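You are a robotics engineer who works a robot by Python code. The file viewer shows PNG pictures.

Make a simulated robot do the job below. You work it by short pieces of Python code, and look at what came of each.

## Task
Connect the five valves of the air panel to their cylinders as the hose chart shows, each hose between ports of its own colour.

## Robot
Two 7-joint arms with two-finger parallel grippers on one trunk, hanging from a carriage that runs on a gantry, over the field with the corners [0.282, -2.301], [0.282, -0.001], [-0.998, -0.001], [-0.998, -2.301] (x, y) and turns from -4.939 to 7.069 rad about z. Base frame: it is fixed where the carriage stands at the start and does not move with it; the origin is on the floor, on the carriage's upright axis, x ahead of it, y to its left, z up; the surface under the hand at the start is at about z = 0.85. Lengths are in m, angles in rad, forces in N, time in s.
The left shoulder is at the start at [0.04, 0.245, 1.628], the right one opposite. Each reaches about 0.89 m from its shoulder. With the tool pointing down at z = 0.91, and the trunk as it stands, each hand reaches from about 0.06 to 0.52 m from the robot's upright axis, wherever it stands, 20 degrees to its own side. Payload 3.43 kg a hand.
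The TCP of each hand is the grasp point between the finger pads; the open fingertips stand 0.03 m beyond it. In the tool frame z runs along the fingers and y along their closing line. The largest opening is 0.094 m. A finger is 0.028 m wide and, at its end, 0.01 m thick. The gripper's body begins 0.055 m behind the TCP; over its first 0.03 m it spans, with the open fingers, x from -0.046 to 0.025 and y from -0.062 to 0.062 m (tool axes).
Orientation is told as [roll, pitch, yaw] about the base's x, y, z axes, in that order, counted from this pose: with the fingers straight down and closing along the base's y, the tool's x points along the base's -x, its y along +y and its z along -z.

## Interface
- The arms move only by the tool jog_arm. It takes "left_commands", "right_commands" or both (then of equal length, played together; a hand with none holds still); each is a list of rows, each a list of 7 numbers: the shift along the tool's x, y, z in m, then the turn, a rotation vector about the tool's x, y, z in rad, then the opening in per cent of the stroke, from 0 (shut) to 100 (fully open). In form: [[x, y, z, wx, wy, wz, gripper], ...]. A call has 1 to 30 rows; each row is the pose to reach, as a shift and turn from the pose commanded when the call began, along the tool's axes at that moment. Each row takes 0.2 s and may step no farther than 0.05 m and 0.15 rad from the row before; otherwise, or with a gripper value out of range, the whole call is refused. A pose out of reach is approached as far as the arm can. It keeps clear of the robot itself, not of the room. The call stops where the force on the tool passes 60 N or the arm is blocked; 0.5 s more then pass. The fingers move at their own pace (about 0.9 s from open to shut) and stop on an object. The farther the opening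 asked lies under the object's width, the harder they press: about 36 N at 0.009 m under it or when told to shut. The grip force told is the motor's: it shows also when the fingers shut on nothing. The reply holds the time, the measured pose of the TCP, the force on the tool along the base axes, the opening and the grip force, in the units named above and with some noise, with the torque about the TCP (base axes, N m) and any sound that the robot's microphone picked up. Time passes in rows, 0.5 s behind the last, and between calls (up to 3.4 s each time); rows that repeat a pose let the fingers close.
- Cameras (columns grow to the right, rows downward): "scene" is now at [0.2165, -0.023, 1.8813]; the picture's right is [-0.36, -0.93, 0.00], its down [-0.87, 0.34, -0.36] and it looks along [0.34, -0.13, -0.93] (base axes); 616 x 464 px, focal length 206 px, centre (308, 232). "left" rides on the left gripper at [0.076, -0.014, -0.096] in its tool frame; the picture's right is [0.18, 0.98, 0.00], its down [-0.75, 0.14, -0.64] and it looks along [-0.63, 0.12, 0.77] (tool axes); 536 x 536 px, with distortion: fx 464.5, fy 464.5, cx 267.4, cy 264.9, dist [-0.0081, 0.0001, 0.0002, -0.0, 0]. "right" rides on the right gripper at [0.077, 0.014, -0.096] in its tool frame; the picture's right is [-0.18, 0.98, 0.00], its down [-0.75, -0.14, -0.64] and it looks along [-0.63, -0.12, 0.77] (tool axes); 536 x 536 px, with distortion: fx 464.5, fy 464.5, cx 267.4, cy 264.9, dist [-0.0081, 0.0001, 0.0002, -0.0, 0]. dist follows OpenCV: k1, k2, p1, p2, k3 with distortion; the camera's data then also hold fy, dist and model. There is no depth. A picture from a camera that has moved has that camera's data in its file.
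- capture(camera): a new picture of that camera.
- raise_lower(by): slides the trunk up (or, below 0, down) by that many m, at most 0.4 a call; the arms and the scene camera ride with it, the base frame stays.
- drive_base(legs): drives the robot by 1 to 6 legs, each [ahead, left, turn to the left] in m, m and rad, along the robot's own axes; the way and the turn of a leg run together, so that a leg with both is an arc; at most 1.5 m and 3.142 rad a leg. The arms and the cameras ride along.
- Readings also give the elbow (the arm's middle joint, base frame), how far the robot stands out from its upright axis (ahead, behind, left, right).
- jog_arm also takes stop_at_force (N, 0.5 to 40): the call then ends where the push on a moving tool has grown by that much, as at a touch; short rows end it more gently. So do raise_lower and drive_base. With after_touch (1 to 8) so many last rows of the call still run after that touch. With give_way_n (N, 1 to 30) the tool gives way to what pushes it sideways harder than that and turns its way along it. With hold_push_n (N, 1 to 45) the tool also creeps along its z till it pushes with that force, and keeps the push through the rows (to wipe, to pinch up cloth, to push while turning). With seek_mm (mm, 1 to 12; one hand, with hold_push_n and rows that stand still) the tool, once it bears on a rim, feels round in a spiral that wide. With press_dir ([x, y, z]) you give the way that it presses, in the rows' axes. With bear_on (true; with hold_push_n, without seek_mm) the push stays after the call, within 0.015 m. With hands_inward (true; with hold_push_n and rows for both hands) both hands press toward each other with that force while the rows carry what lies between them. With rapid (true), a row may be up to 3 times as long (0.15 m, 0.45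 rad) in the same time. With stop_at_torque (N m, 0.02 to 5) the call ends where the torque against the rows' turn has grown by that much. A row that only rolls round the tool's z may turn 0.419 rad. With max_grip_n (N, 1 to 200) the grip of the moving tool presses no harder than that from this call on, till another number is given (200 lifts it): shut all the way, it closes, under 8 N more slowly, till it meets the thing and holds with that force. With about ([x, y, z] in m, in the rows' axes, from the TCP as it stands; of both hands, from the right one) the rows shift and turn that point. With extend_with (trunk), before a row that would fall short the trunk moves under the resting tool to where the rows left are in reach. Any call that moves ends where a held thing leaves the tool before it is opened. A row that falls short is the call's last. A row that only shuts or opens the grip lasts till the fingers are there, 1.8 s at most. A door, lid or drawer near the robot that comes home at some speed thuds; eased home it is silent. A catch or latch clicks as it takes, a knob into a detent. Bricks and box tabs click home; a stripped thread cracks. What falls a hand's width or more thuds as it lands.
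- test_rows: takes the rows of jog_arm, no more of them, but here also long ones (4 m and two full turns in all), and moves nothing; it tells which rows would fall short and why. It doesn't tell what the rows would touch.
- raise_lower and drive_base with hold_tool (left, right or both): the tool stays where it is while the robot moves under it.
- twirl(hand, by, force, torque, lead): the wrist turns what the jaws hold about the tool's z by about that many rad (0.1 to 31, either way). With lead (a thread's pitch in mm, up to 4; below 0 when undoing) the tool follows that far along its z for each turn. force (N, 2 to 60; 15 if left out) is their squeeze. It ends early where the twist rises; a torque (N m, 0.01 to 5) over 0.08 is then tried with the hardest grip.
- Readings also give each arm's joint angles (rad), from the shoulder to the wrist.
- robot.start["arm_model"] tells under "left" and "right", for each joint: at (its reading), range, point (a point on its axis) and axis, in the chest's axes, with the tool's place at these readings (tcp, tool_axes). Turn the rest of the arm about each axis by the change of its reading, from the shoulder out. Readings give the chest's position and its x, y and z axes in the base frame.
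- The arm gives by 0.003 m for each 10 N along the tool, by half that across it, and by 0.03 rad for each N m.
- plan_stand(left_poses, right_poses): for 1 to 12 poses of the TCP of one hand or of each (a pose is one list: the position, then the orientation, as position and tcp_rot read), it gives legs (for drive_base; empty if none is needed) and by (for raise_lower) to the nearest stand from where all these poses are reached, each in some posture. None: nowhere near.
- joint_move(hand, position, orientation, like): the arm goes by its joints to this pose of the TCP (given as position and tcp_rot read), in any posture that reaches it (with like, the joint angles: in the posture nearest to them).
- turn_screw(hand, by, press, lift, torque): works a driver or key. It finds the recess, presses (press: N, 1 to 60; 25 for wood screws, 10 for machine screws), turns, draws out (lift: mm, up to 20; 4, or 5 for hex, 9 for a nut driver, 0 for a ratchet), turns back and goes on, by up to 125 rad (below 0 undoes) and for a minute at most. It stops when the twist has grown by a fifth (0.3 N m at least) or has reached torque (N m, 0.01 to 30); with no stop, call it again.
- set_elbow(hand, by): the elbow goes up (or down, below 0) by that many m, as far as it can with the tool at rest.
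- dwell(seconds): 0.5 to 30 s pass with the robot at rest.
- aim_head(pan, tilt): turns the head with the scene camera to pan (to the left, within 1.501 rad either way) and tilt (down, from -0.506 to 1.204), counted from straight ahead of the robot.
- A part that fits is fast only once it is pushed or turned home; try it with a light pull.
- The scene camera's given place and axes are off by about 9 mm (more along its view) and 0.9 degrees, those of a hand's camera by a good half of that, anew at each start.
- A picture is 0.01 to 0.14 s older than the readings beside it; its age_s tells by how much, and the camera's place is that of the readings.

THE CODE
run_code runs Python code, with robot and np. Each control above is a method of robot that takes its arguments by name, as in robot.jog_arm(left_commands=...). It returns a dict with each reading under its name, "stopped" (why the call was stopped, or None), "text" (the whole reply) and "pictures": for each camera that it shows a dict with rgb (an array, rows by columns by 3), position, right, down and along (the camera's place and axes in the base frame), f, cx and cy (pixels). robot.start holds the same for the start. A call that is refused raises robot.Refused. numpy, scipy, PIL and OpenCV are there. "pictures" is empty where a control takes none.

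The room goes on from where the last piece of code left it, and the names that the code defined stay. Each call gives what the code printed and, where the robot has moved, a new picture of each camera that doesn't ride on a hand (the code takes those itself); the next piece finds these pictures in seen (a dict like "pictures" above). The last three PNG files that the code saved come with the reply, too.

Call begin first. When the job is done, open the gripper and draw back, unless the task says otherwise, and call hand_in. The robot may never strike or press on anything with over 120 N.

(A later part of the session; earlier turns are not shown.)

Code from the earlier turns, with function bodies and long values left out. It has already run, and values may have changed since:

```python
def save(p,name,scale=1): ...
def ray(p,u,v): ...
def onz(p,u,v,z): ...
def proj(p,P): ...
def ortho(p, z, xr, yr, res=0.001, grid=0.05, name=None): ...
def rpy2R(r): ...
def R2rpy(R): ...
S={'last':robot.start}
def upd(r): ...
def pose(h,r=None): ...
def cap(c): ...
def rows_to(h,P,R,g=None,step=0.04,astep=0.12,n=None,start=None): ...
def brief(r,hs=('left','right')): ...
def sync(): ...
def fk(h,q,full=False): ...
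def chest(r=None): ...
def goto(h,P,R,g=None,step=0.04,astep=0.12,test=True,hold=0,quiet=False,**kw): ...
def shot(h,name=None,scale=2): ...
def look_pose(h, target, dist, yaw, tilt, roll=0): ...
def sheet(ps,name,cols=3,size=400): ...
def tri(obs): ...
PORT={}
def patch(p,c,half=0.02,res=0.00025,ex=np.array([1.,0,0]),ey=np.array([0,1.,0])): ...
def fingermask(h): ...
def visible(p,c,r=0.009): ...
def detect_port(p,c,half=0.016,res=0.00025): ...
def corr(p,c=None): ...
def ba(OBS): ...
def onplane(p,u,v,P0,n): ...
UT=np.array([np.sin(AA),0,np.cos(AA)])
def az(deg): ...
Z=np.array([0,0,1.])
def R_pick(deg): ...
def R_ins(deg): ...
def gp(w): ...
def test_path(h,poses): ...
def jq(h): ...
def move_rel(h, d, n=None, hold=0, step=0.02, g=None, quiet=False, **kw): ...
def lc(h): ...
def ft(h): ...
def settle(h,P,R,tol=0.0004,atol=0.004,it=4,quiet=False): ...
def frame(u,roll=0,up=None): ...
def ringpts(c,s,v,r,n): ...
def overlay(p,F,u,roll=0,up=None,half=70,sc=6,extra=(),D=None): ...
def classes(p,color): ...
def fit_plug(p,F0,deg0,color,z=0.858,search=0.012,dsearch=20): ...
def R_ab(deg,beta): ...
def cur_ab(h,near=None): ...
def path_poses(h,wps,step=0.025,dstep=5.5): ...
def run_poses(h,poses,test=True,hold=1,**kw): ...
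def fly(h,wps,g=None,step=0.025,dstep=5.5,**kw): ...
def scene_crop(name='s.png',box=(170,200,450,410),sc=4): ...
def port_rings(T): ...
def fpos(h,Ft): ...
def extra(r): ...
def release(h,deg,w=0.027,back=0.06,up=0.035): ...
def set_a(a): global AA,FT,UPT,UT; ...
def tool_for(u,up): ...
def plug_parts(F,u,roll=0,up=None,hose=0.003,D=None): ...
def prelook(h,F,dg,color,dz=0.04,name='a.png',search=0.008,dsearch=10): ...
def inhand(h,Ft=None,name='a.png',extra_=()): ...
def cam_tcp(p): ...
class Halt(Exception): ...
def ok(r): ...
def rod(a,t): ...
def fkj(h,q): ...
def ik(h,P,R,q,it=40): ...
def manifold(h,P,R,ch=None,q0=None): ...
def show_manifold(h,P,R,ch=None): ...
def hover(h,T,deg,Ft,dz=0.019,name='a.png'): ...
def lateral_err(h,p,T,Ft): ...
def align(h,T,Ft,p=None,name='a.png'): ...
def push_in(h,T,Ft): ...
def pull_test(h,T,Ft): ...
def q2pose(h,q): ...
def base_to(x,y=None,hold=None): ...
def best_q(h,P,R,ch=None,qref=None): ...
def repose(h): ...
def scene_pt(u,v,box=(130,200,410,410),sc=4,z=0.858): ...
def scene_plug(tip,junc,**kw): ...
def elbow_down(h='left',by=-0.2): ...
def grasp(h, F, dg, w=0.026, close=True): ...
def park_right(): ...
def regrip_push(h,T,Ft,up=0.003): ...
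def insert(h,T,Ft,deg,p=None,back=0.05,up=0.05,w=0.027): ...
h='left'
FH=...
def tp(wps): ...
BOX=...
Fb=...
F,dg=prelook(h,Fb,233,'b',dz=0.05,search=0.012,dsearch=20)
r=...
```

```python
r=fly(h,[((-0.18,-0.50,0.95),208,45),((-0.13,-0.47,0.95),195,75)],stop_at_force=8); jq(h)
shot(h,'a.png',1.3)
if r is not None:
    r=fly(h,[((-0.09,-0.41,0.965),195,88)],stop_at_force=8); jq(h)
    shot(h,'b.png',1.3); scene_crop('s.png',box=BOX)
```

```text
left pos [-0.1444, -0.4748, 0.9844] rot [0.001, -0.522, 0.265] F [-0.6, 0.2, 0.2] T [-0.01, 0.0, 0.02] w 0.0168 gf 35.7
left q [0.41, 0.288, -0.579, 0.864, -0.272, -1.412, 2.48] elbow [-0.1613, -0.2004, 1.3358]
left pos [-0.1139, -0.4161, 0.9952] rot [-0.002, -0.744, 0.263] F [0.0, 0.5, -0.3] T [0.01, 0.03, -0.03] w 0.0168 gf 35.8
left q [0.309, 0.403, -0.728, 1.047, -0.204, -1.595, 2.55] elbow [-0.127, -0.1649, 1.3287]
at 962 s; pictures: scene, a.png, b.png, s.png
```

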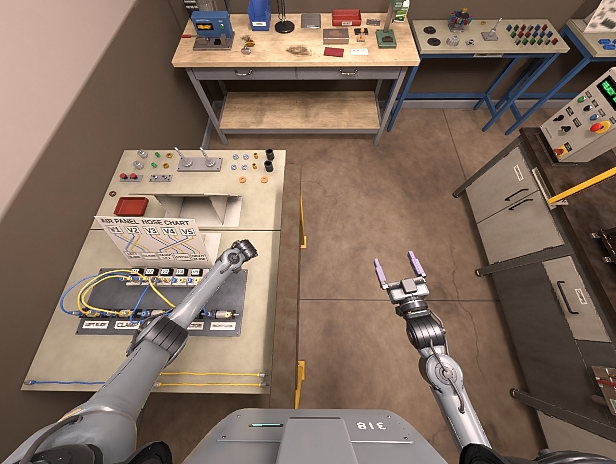

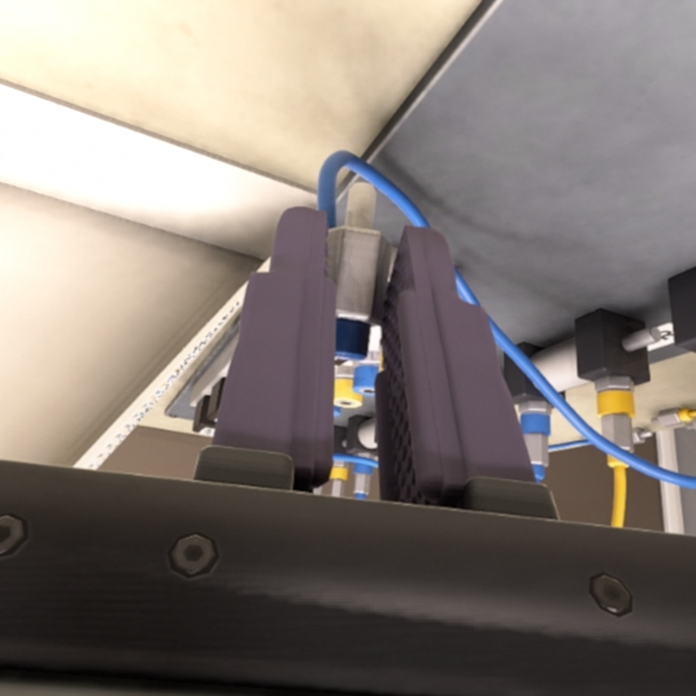

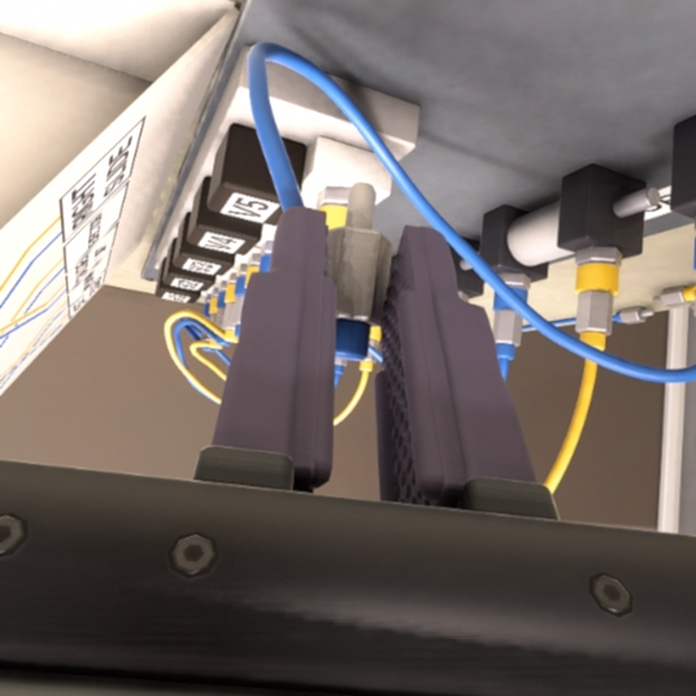

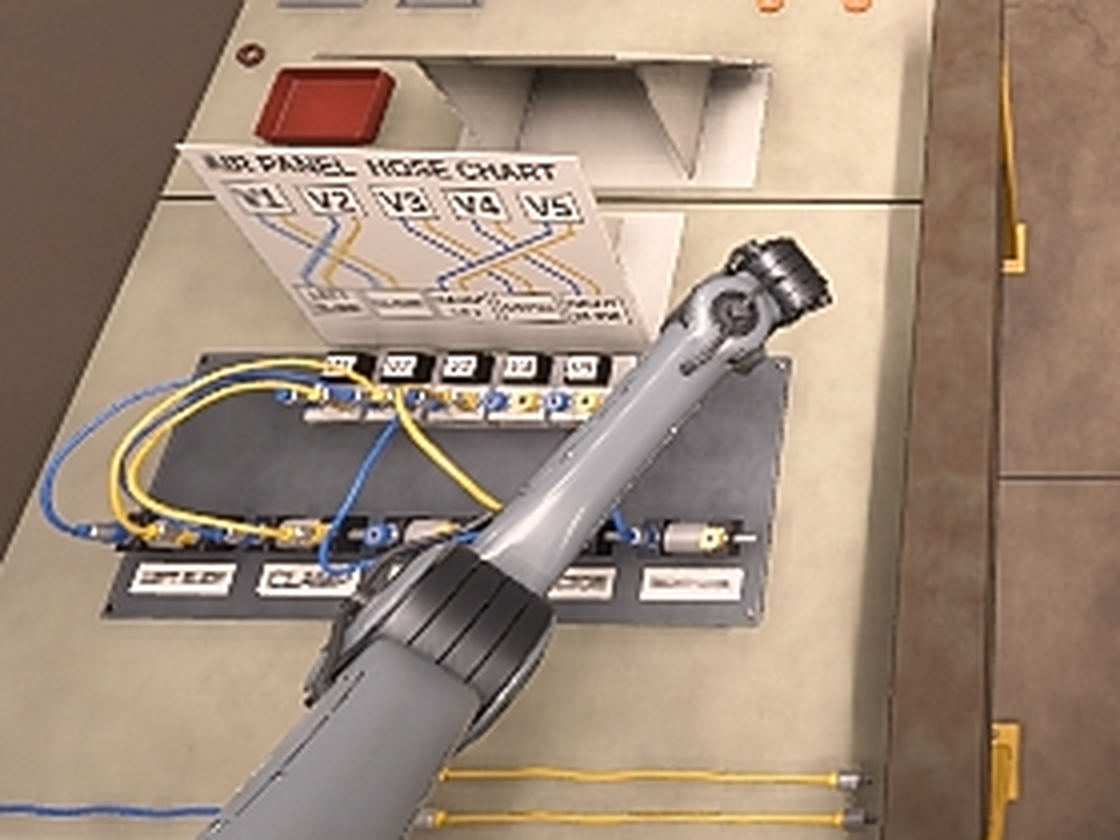

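```python
r=fly(h,[((-0.15,-0.48,0.98),205,50),((-0.21,-0.52,0.96),220,15)],stop_at_force=8); jq(h)
r=ok(upd(robot.raise_lower(by=-0.06))); brief(r,(h,))
r=fly(h,[((-0.22,-0.52,0.877),220,10),((-0.15,-0.42,0.880),215,20)],stop_at_force=8,step=0.012); jq(h)
shot(h,'a.png',1.3); scene_crop('s.png',box=BOX)
```

```text
left pos [-0.1945, -0.5053, 0.9917] rot [-0.008, 0.518, 0.693] F [0.7, -0.3, -0.8] T [0.01, -0.02, 0.0] w 0.0168 gf 36.0
left q [0.237, -0.023, 0.614, 1.002, -0.723, -1.009, 2.307] elbow [-0.2349, -0.148, 1.3039]
left pos [-0.1928, -0.5051, 0.9319] rot [-0.006, 0.518, 0.693] F [-0.1, -0.6, 0.3] T [-0.01, 0.05, -0.03] w 0.0168 gf 36.3
left pos [-0.1353, -0.4084, 0.9124] rot [0.007, 0.436, 0.617] F [0.7, 0.4, 0.0] T [0.01, -0.02, -0.02] w 0.0168 gf 36.3
left q [0.086, 0.033, 0.71, 1.101, -0.92, -1.054, 2.309] elbow [-0.2143, -0.099, 1.2367]
at 975 s; pictures: scene, a.png, s.png
```

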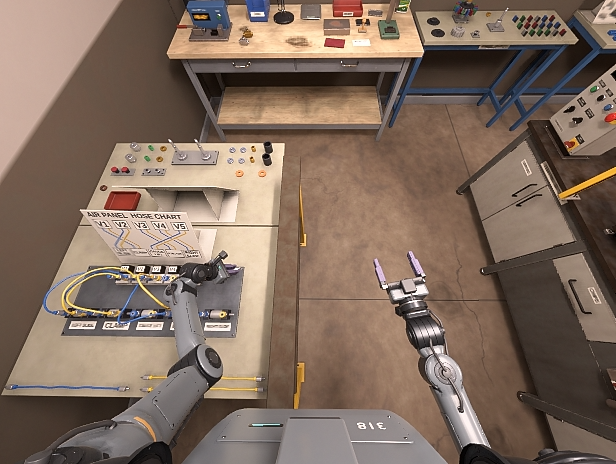

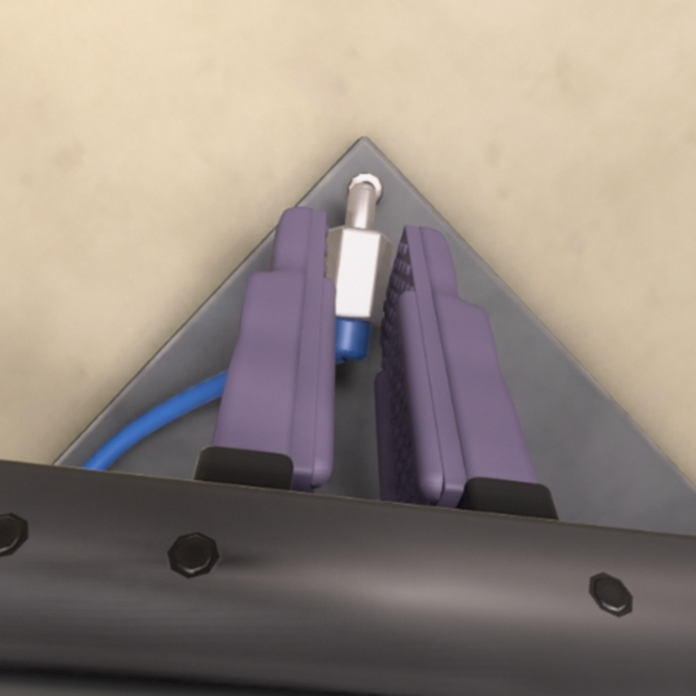

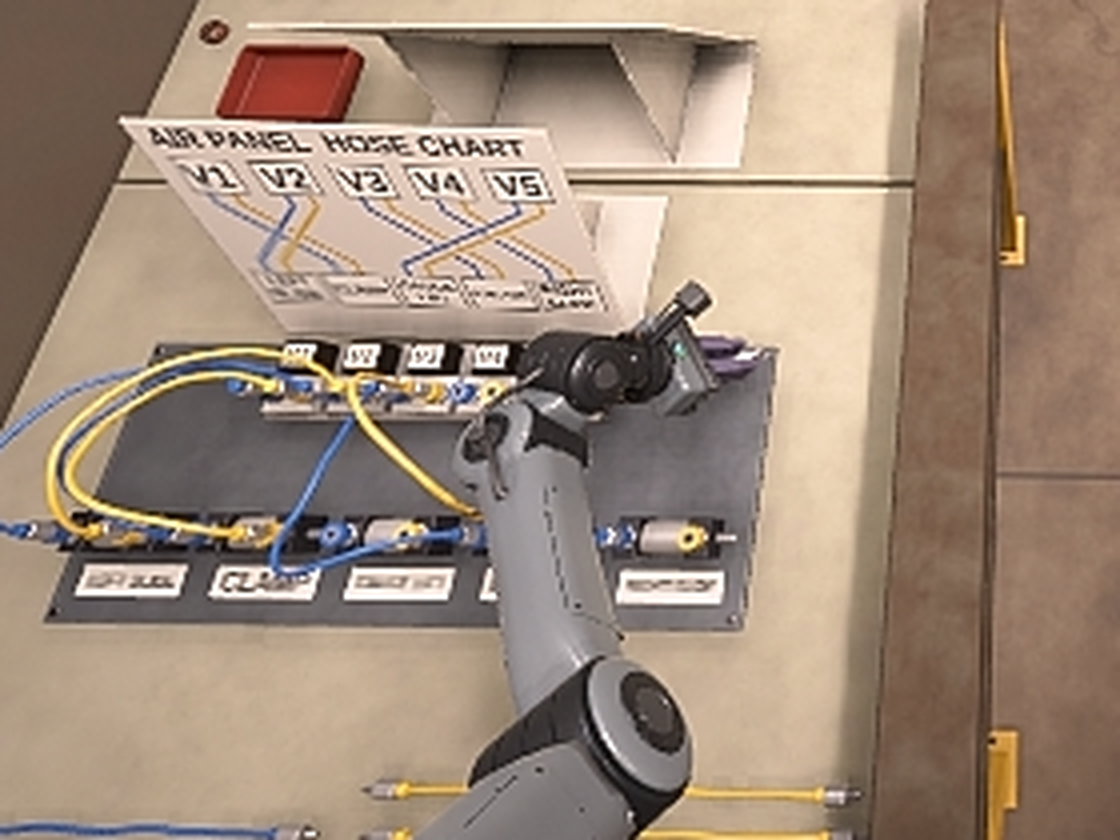

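```python
r=fly(h,[((-0.13,-0.37,0.895),200,50),((-0.11,-0.35,0.91),192,82)],stop_at_force=8,step=0.012); jq(h)
shot(h,'a.png',1.3); scene_crop('s.png',box=BOX)
```

```text
left pos [-0.1294, -0.3548, 0.9418] rot [0.0, -0.649, 0.209] F [-1.4, -0.5, -0.5] T [0.01, 0.03, 0.02] w 0.0168 gf 36.3
left q [0.086, 0.494, -0.641, 1.361, -0.225, -1.606, 2.56] elbow [-0.0991, -0.0975, 1.2669]
at 979 s; pictures: scene, a.png, s.png
```

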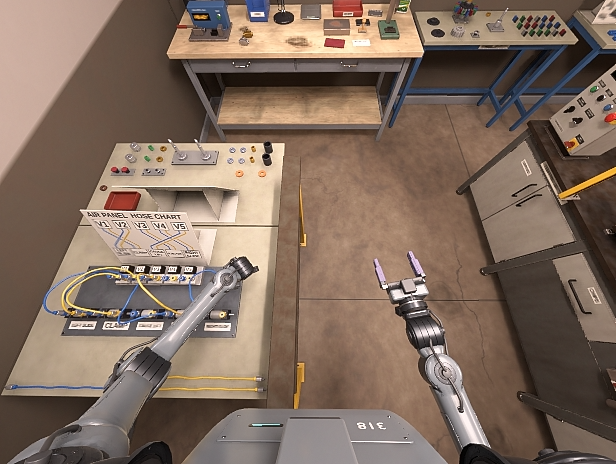

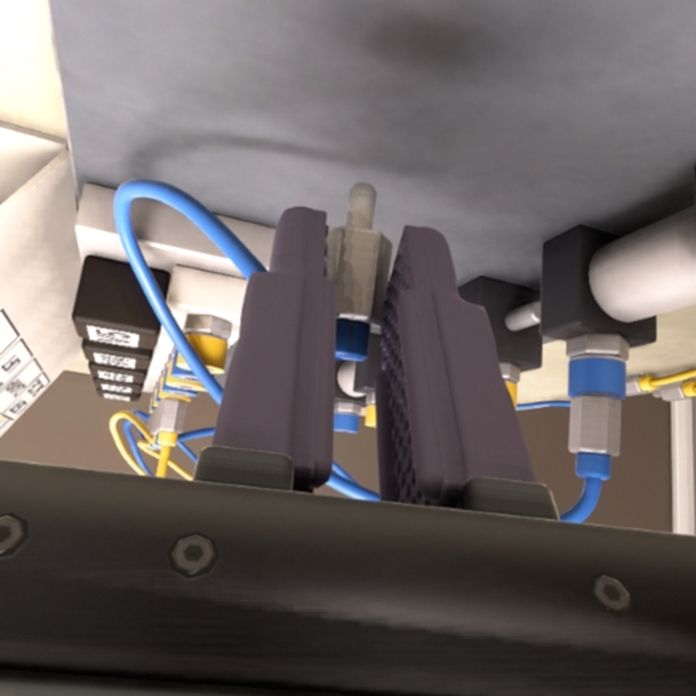

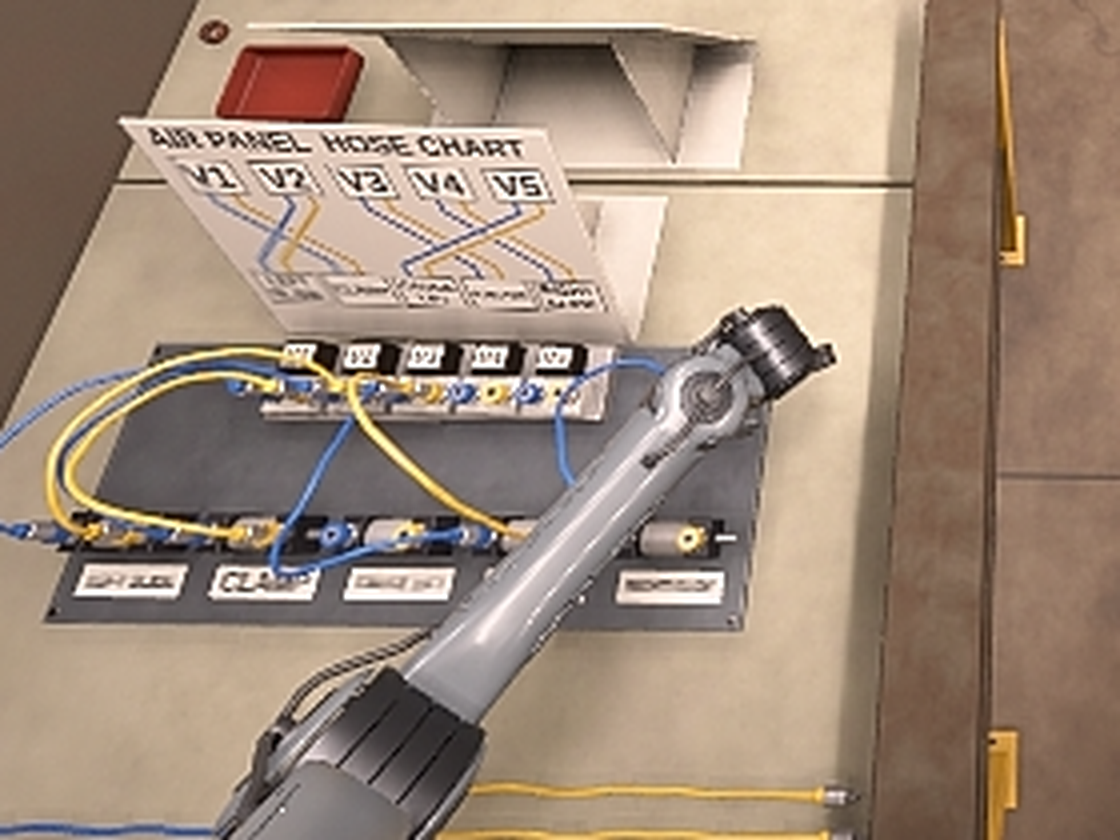

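```python
r=ok(upd(robot.raise_lower(by=0.06,stop_at_force=8))); brief(r,(h,))
r=fly(h,[((-0.09,-0.34,1.07),190,80)],stop_at_force=8); jq(h)
shot(h,'a.png',1.3)
def base_guard(x,y=-0.005,f=8):
    bx,by,hd=S['last']['robot x, y, heading']
    d=np.array([x-bx,y-by]); a=d@[np.cos(hd),np.sin(hd)]; l=d@[-np.sin(hd),np.cos(hd)]
    r=upd(robot.drive_base(legs=[[float(a),float(l),0]],stop_at_force=f)); print('base',r['robot x, y, heading'],r['stopped']); return ok(r)
base_guard(-0.35); print(fpos(h,FH))
BOX=(70,200,350,410)
shot(h,'b.png',1.3); scene_crop('s.png',box=BOX)
```

```text
left pos [-0.1305, -0.3561, 1.0021] rot [0.0, -0.647, 0.21] F [-0.8, -0.4, 0.3] T [0.0, 0.0, -0.03] w 0.0168 gf 36.5
left pos [-0.1077, -0.342, 1.103] rot [0.001, -0.615, 0.169] F [-1.1, -0.1, -0.6] T [-0.04, -0.01, -0.02] w 0.0168 gf 35.7
left q [-0.133, 0.529, -0.304, 1.787, -0.339, -1.81, 2.41] elbow [-0.083, -0.0365, 1.3268]
base [-0.3488, -0.0081, -1.56] None
[ 0.05351124 -0.33807452  1.07008578]
at 991 s; pictures: scene, a.png, b.png, s.png
```

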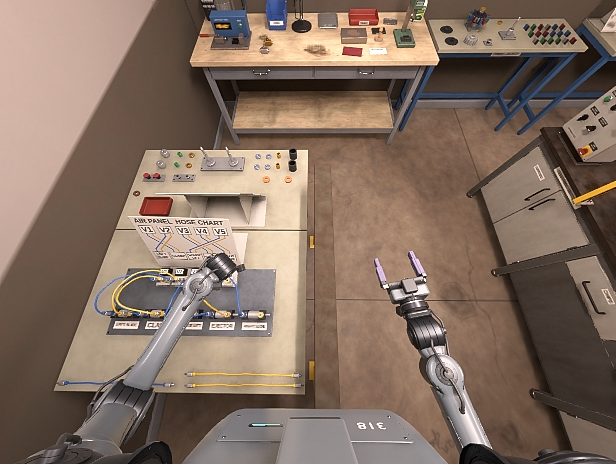

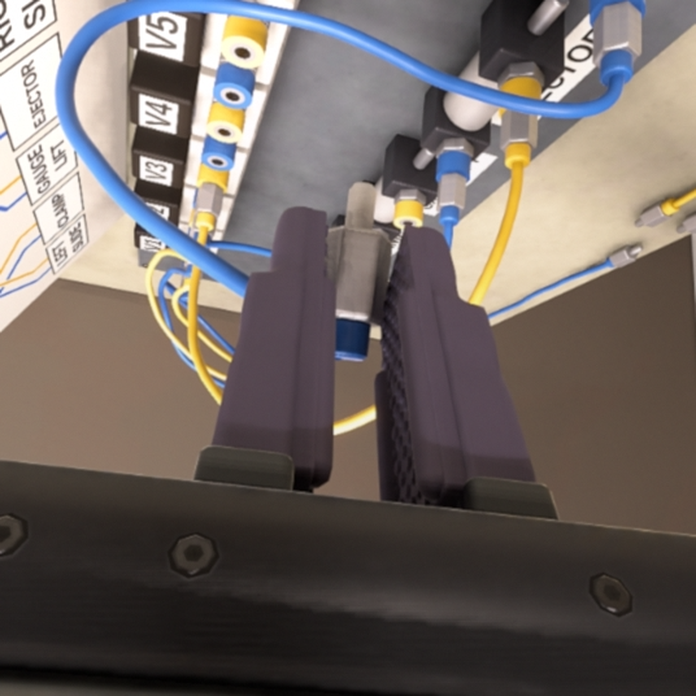

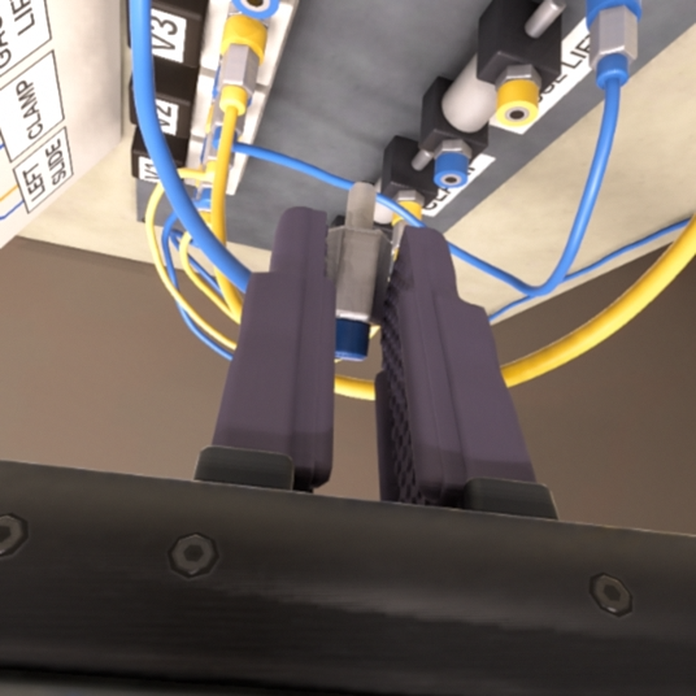

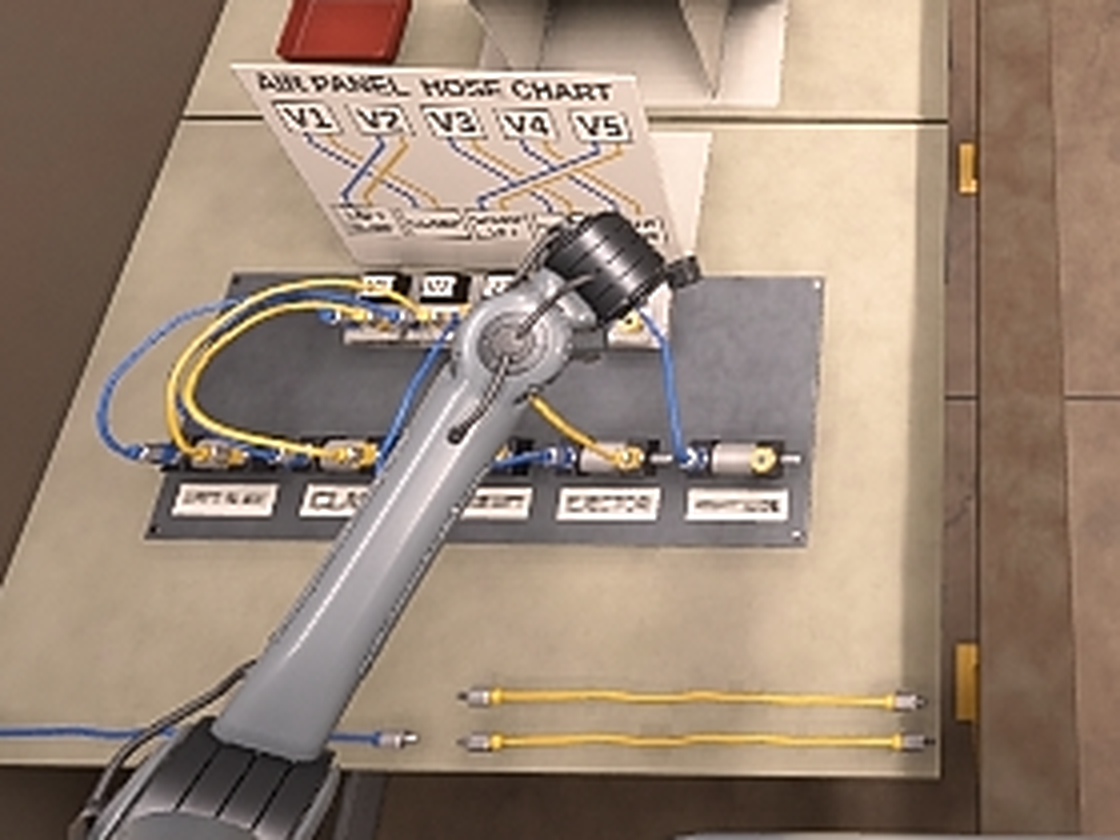

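```python
T=PORT['V4b']
r=fly(h,[((0.12,-0.365,1.03),193,87),(T+0.05*Z,195,90)],stop_at_force=6); jq(h)
shot(h,'b.png',1.3); scene_crop('s.png',box=BOX)
```

```text
left pos [0.1201, -0.3758, 1.0022] rot [-0.006, -0.789, 0.265] F [-0.6, -0.6, 0.5] T [-0.01, 0.02, 0.0] w 0.0168 gf 35.6
left q [0.183, 0.574, -0.639, 1.171, -0.227, -1.55, 2.52] elbow [0.0665, -0.1212, 1.3405]
at 997 s; pictures: scene, b.png, s.png
```

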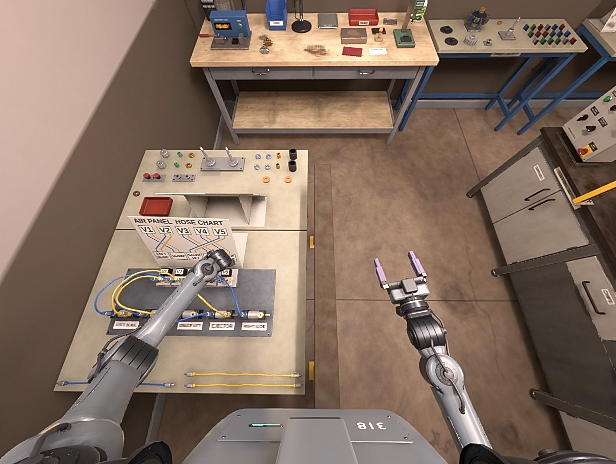

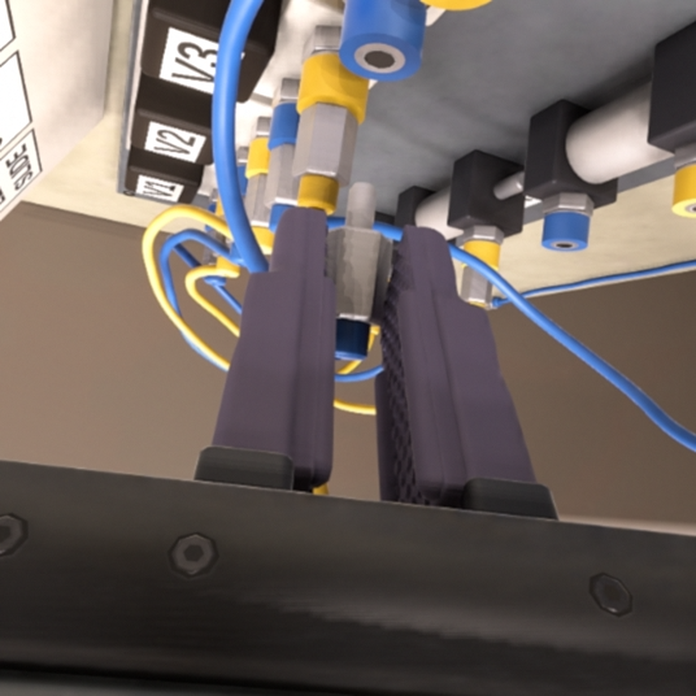

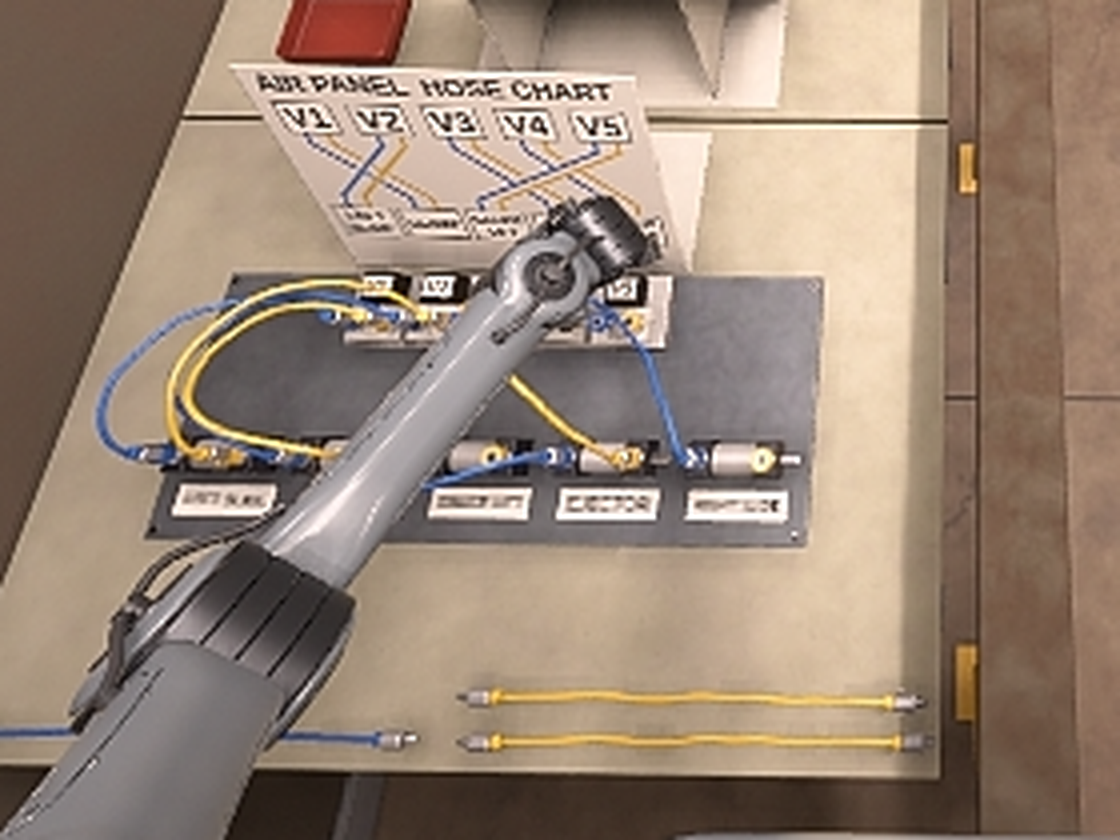

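```python
for a_,b_ in [(195,90),(195,70),(195,50),(210,45),(220,30)]:
    print(a_,b_,end=' '); tp([((0.15,-0.36,1.08),195,85),((0.165,-0.345,1.18),a_,b_)])
```

```text
195 90 10 every row is in reach
195 70 10 every row is in reach
195 50 12 every row is in reach
210 45 13 every row is in reach
220 30 16 left hand would fall short: row 16 (row 16: joint 6 at its end (1 is at the shoulder); short by 0.005 m and 0.035 rad; another posture of the arm reaches the last pose; with extend_with the robot looks for a place from which the rows are in reach)
at 997 s; pictures: scene
```

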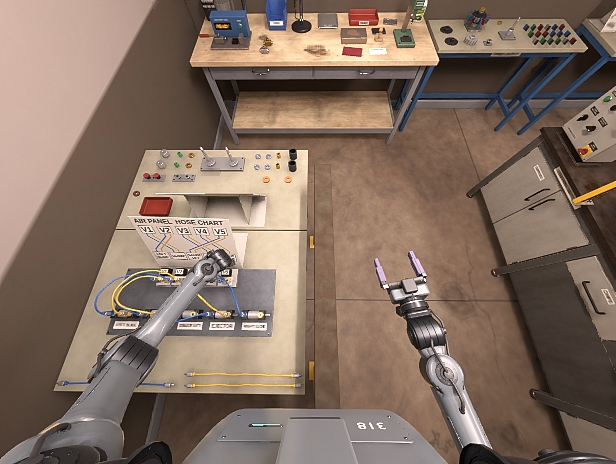

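```python
r=fly(h,[((0.15,-0.365,1.07),198,70),((0.165,-0.35,1.16),205,35)],stop_at_force=4); jq(h)
print(np.linalg.norm(fpos(h,FH)-0.031*(pose(h)[1]@UT)-(PORT['C5b']+0.031*Z)))
shot(h,'b.png',1.3); scene_crop('s.png',box=BOX)
```

```text
left pos [0.175, -0.3465, 1.1971] rot [0.002, 0.177, 0.435] F [-0.7, 0.0, -0.6] T [-0.02, 0.0, 0.01] w 0.0168 gf 35.9
left q [0.319, -0.077, 1.114, 1.784, -0.436, -2.009, 1.333] elbow [-0.0998, -0.1651, 1.3086]
0.3485710849968814
at 1007 s; pictures: scene, b.png, s.png
```

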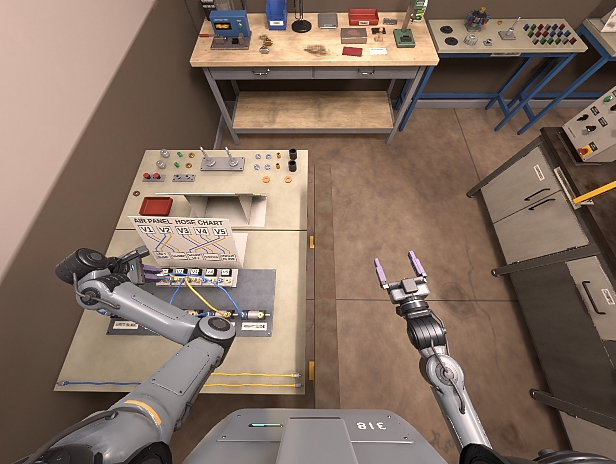

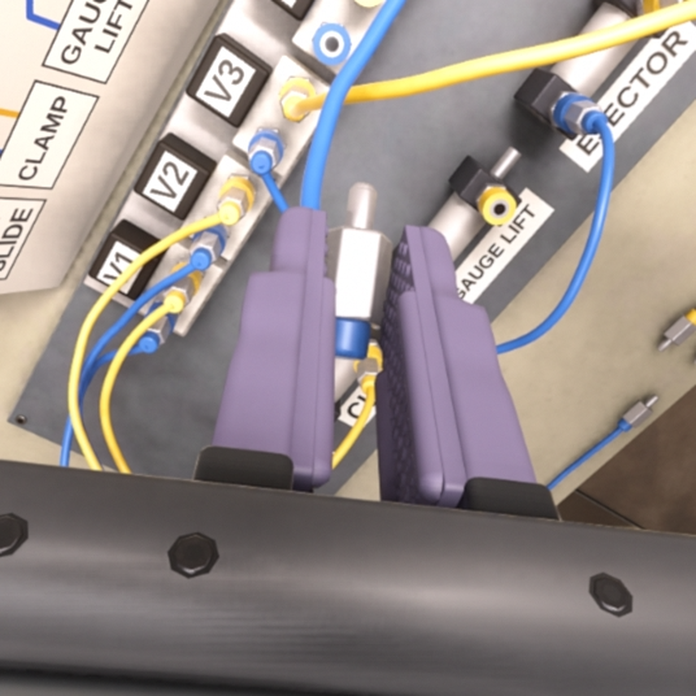

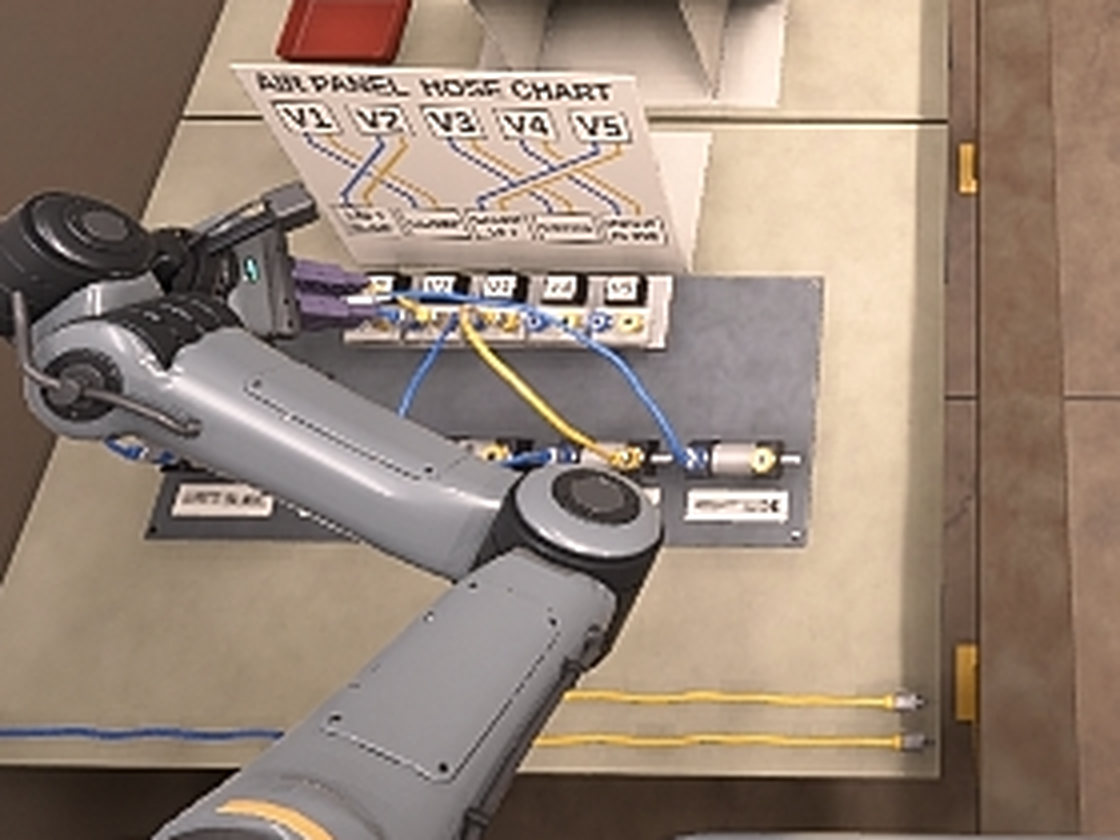

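```python
r=fly(h,[((0.175,-0.335,1.08),205,35),((0.165,-0.335,0.99),205,45)],stop_at_force=4); jq(h)
shot(h,'b.png',1.3); scene_crop('s.png',box=BOX)
```

```text
left pos [0.1688, -0.3351, 1.0302] rot [0.002, -0.001, 0.442] F [-1.0, 0.0, -0.5] T [-0.06, -0.02, 0.0] w 0.0168 gf 36.3
left q [0.003, 0.049, 0.77, 1.428, -0.295, -1.463, 1.525] elbow [-0.0647, -0.0697, 1.2877]
at 1014 s; pictures: scene, b.png, s.png
```

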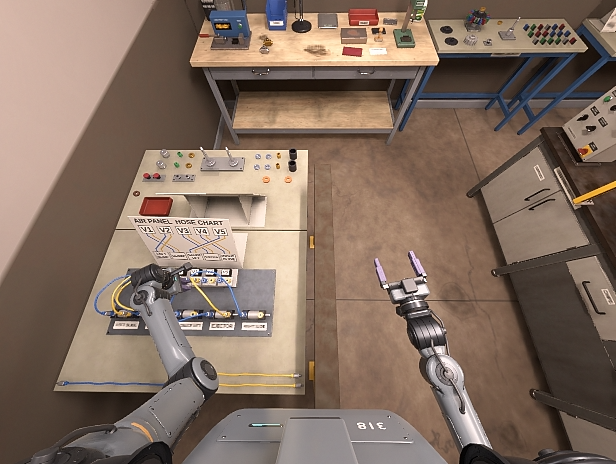

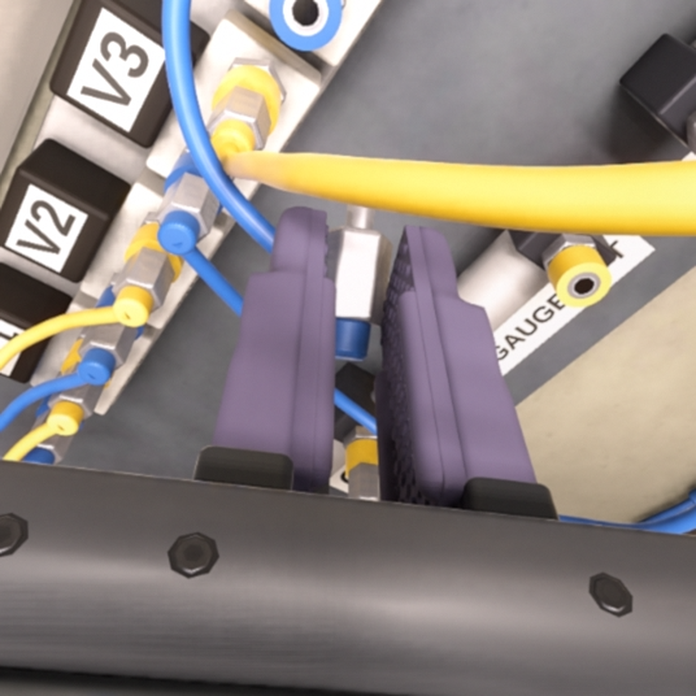

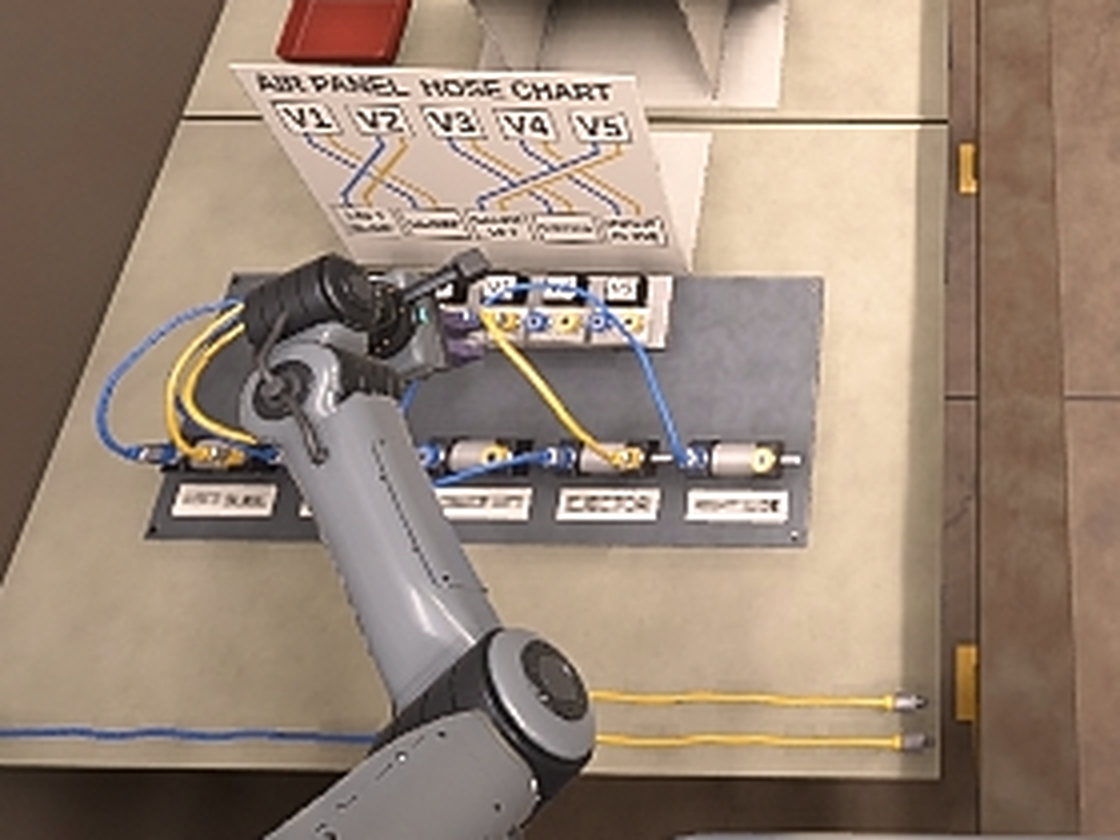

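```python
r=fly(h,[((0.175,-0.34,1.08),205,35),((0.165,-0.35,1.15),205,38),((0.10,-0.38,1.12),198,65),((0.09,-0.385,1.02),195,88)],stop_at_force=4); jq(h)
shot(h,'a.png',1.3)
if r is not None:
    r=fly(h,[((0.11,-0.385,0.975),195,90),(T+0.045*Z,195,90)],stop_at_force=4); jq(h)
    shot(h,'b.png',1.3); scene_crop('s.png',box=BOX)
```

```text
left pos [0.0673, -0.3893, 1.0479] rot [-0.002, -0.748, 0.263] F [-0.4, -0.5, -1.0] T [0.0, 0.01, -0.02] w 0.0168 gf 36.0
left q [0.143, 0.525, -0.513, 1.363, -0.377, -1.728, 2.585] elbow [0.0566, -0.1176, 1.3296]
left pos [0.1199, -0.3768, 0.9985] rot [-0.003, -0.785, 0.264] F [0.3, -0.7, 0.5] T [-0.01, 0.02, -0.01] w 0.0168 gf 36.2
left q [0.201, 0.572, -0.641, 1.141, -0.312, -1.532, 2.594] elbow [0.0668, -0.1252, 1.3401]
at 1033 s; pictures: scene, a.png, b.png, s.png
```

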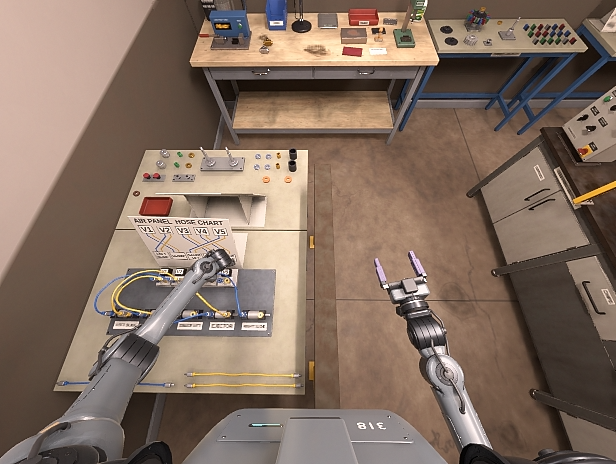

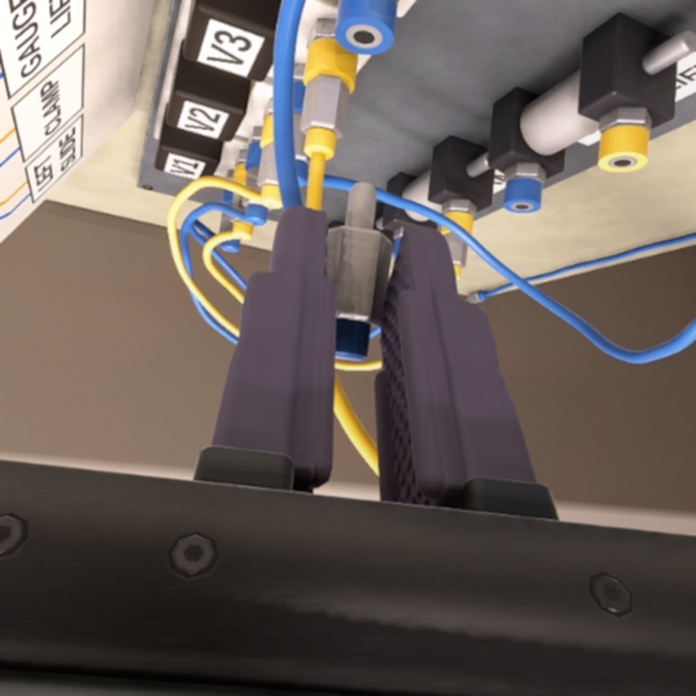

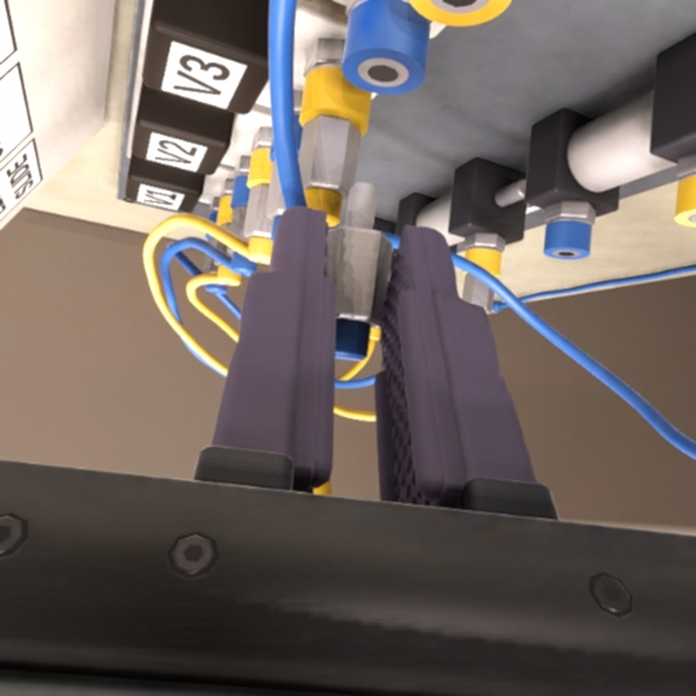

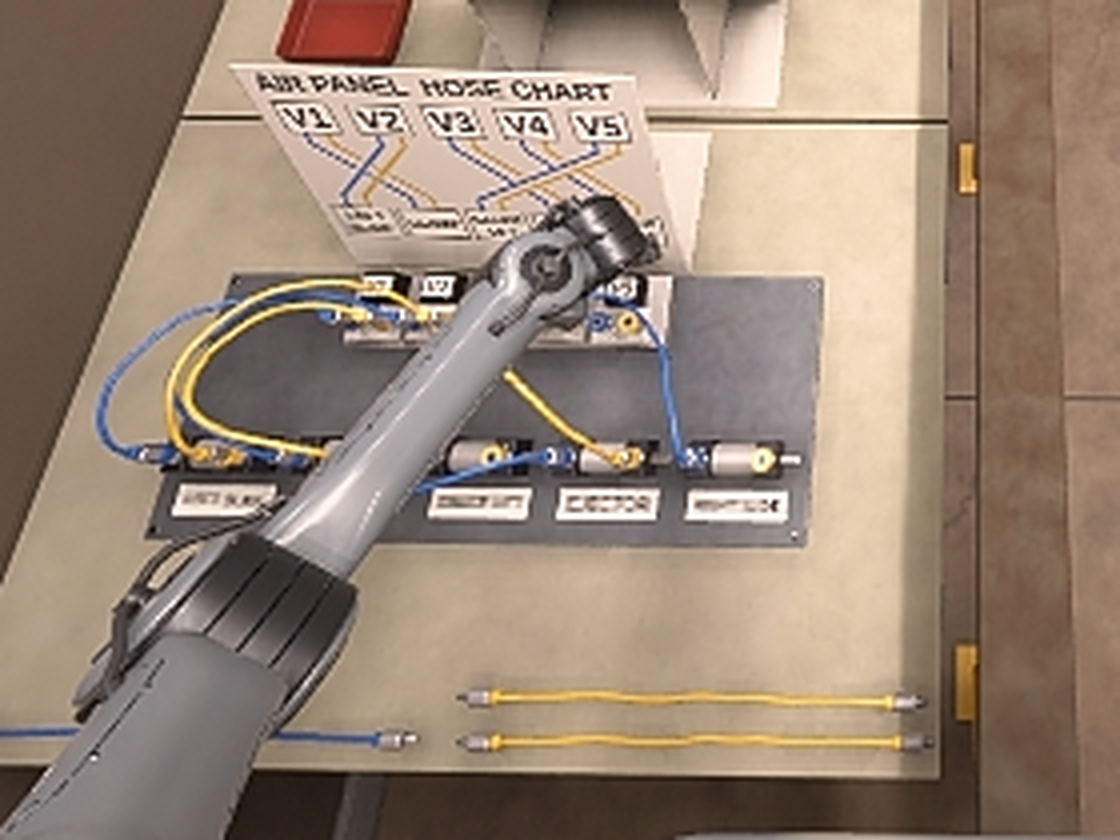

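```python
p=hover(h,T+np.array([0,0.0012,0]),195,FH)
print(S['last']['left_contact_force'])
```

```text
settle 1 [ 1.4 -0.3  0.7] [-0.002  0.001 -0.001]
[-0.7, 0.2, 0.2]
at 1036 s; pictures: scene, a.png
```

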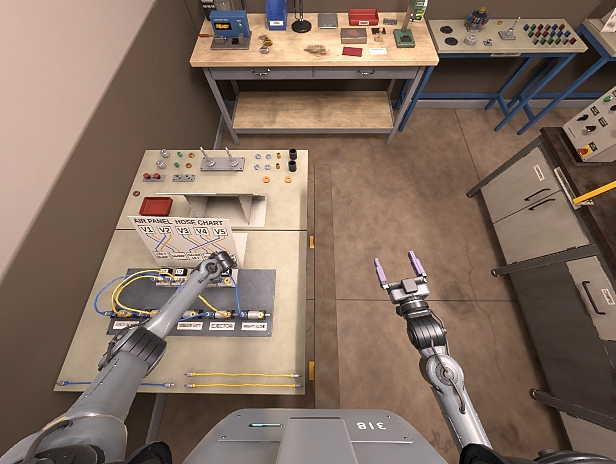

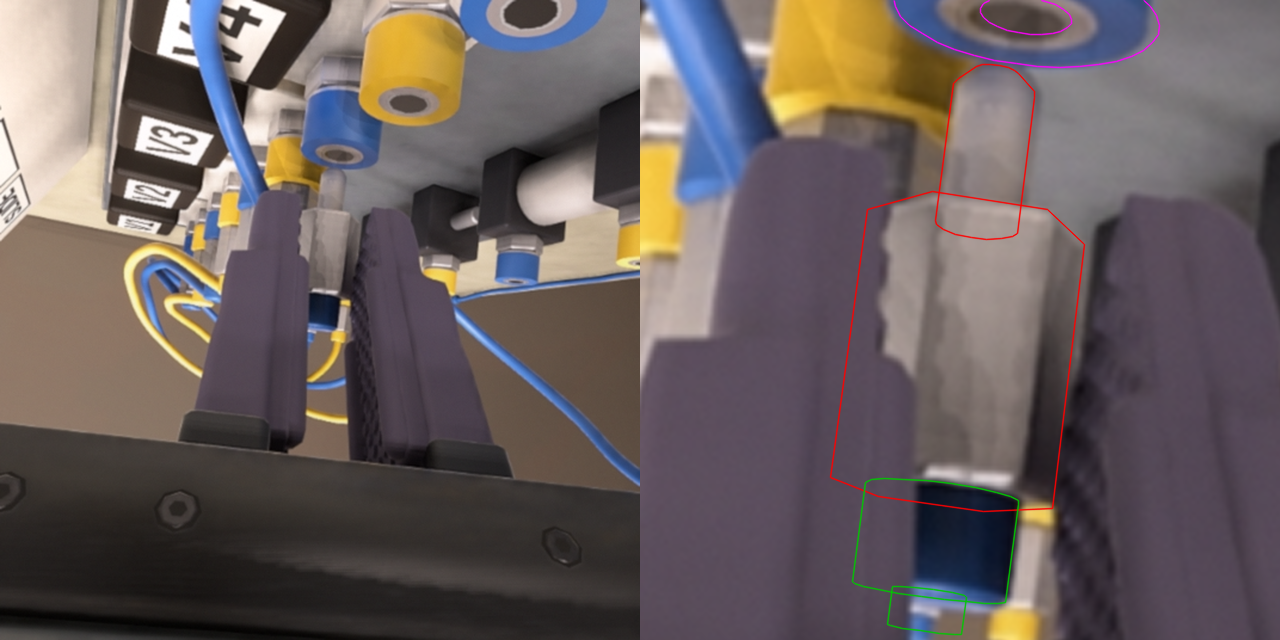

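```python
insert(h,T+np.array([0,0.0012,0]),FH,195,p,back=0.04,up=0.055)
scene_crop('s.png',box=BOX)
```

```text
lat vis 1.1 (score 40, px off [-2.2  1.2]) pic 1.8 tcp 0.9 | depth pic 0.0 tcp 1.1 | z 19.6
lat vis 0.1 (score 43, px off [-2.5  0.6]) pic 0.9 tcp -0.5 | depth pic -0.5 tcp -0.2 | z 19.4
first stop [-0.2  0.4  5.9] [-0.5, 0.0, -0.4]
   [-0.2  0.4  5.8] [0.4, -1.3, 3.0] [-0.03, -0.05, -0.04]
   [-0.2  0.3  5.6] [-1.5, 0.2, 8.1] [0.06, -0.13, 0.0]
   [-0.7  1.3  6.6] [-0.7, 1.1, 11.3] [0.1, -0.14, -0.01]
   [-0.2  0.2  5.2] [-2.2, 1.4, 14.2] [0.13, -0.24, 0.1]
   [ 0.9 -1.4  4.2] [-1.6, 2.1, 16.2] [0.18, -0.26, 0.09]
   [ 0.3 -0.2  1.8] [0.4, 2.1, 11.9] [0.15, -0.23, 0.02]
  > heard: snap
   [1.  0.7 2. ] [-0.6, 2.7, 12.7] [0.2, -0.27, 0.07]
   [1.  0.8 1.9] [-0.4, 3.0, 15.2] [0.18, -0.36, 0.06]
   [1.  0.8 1.8] [-1.7, 3.2, 18.1] [0.23, -0.39, 0.07]
snap True
pull -8.0 [1.  0.8 0.7]
eased [-0.3, -0.9, -0.6]
held True
left pos [0.0827, -0.3855, 1.0075] rot [-0.003, -0.784, 0.256] F [-0.4, 0.2, -0.6] T [0.01, -0.01, -0.01] w 0.0269 gf 0.1
at 1054 s; pictures: scene, a.png, b.png, s.png
```

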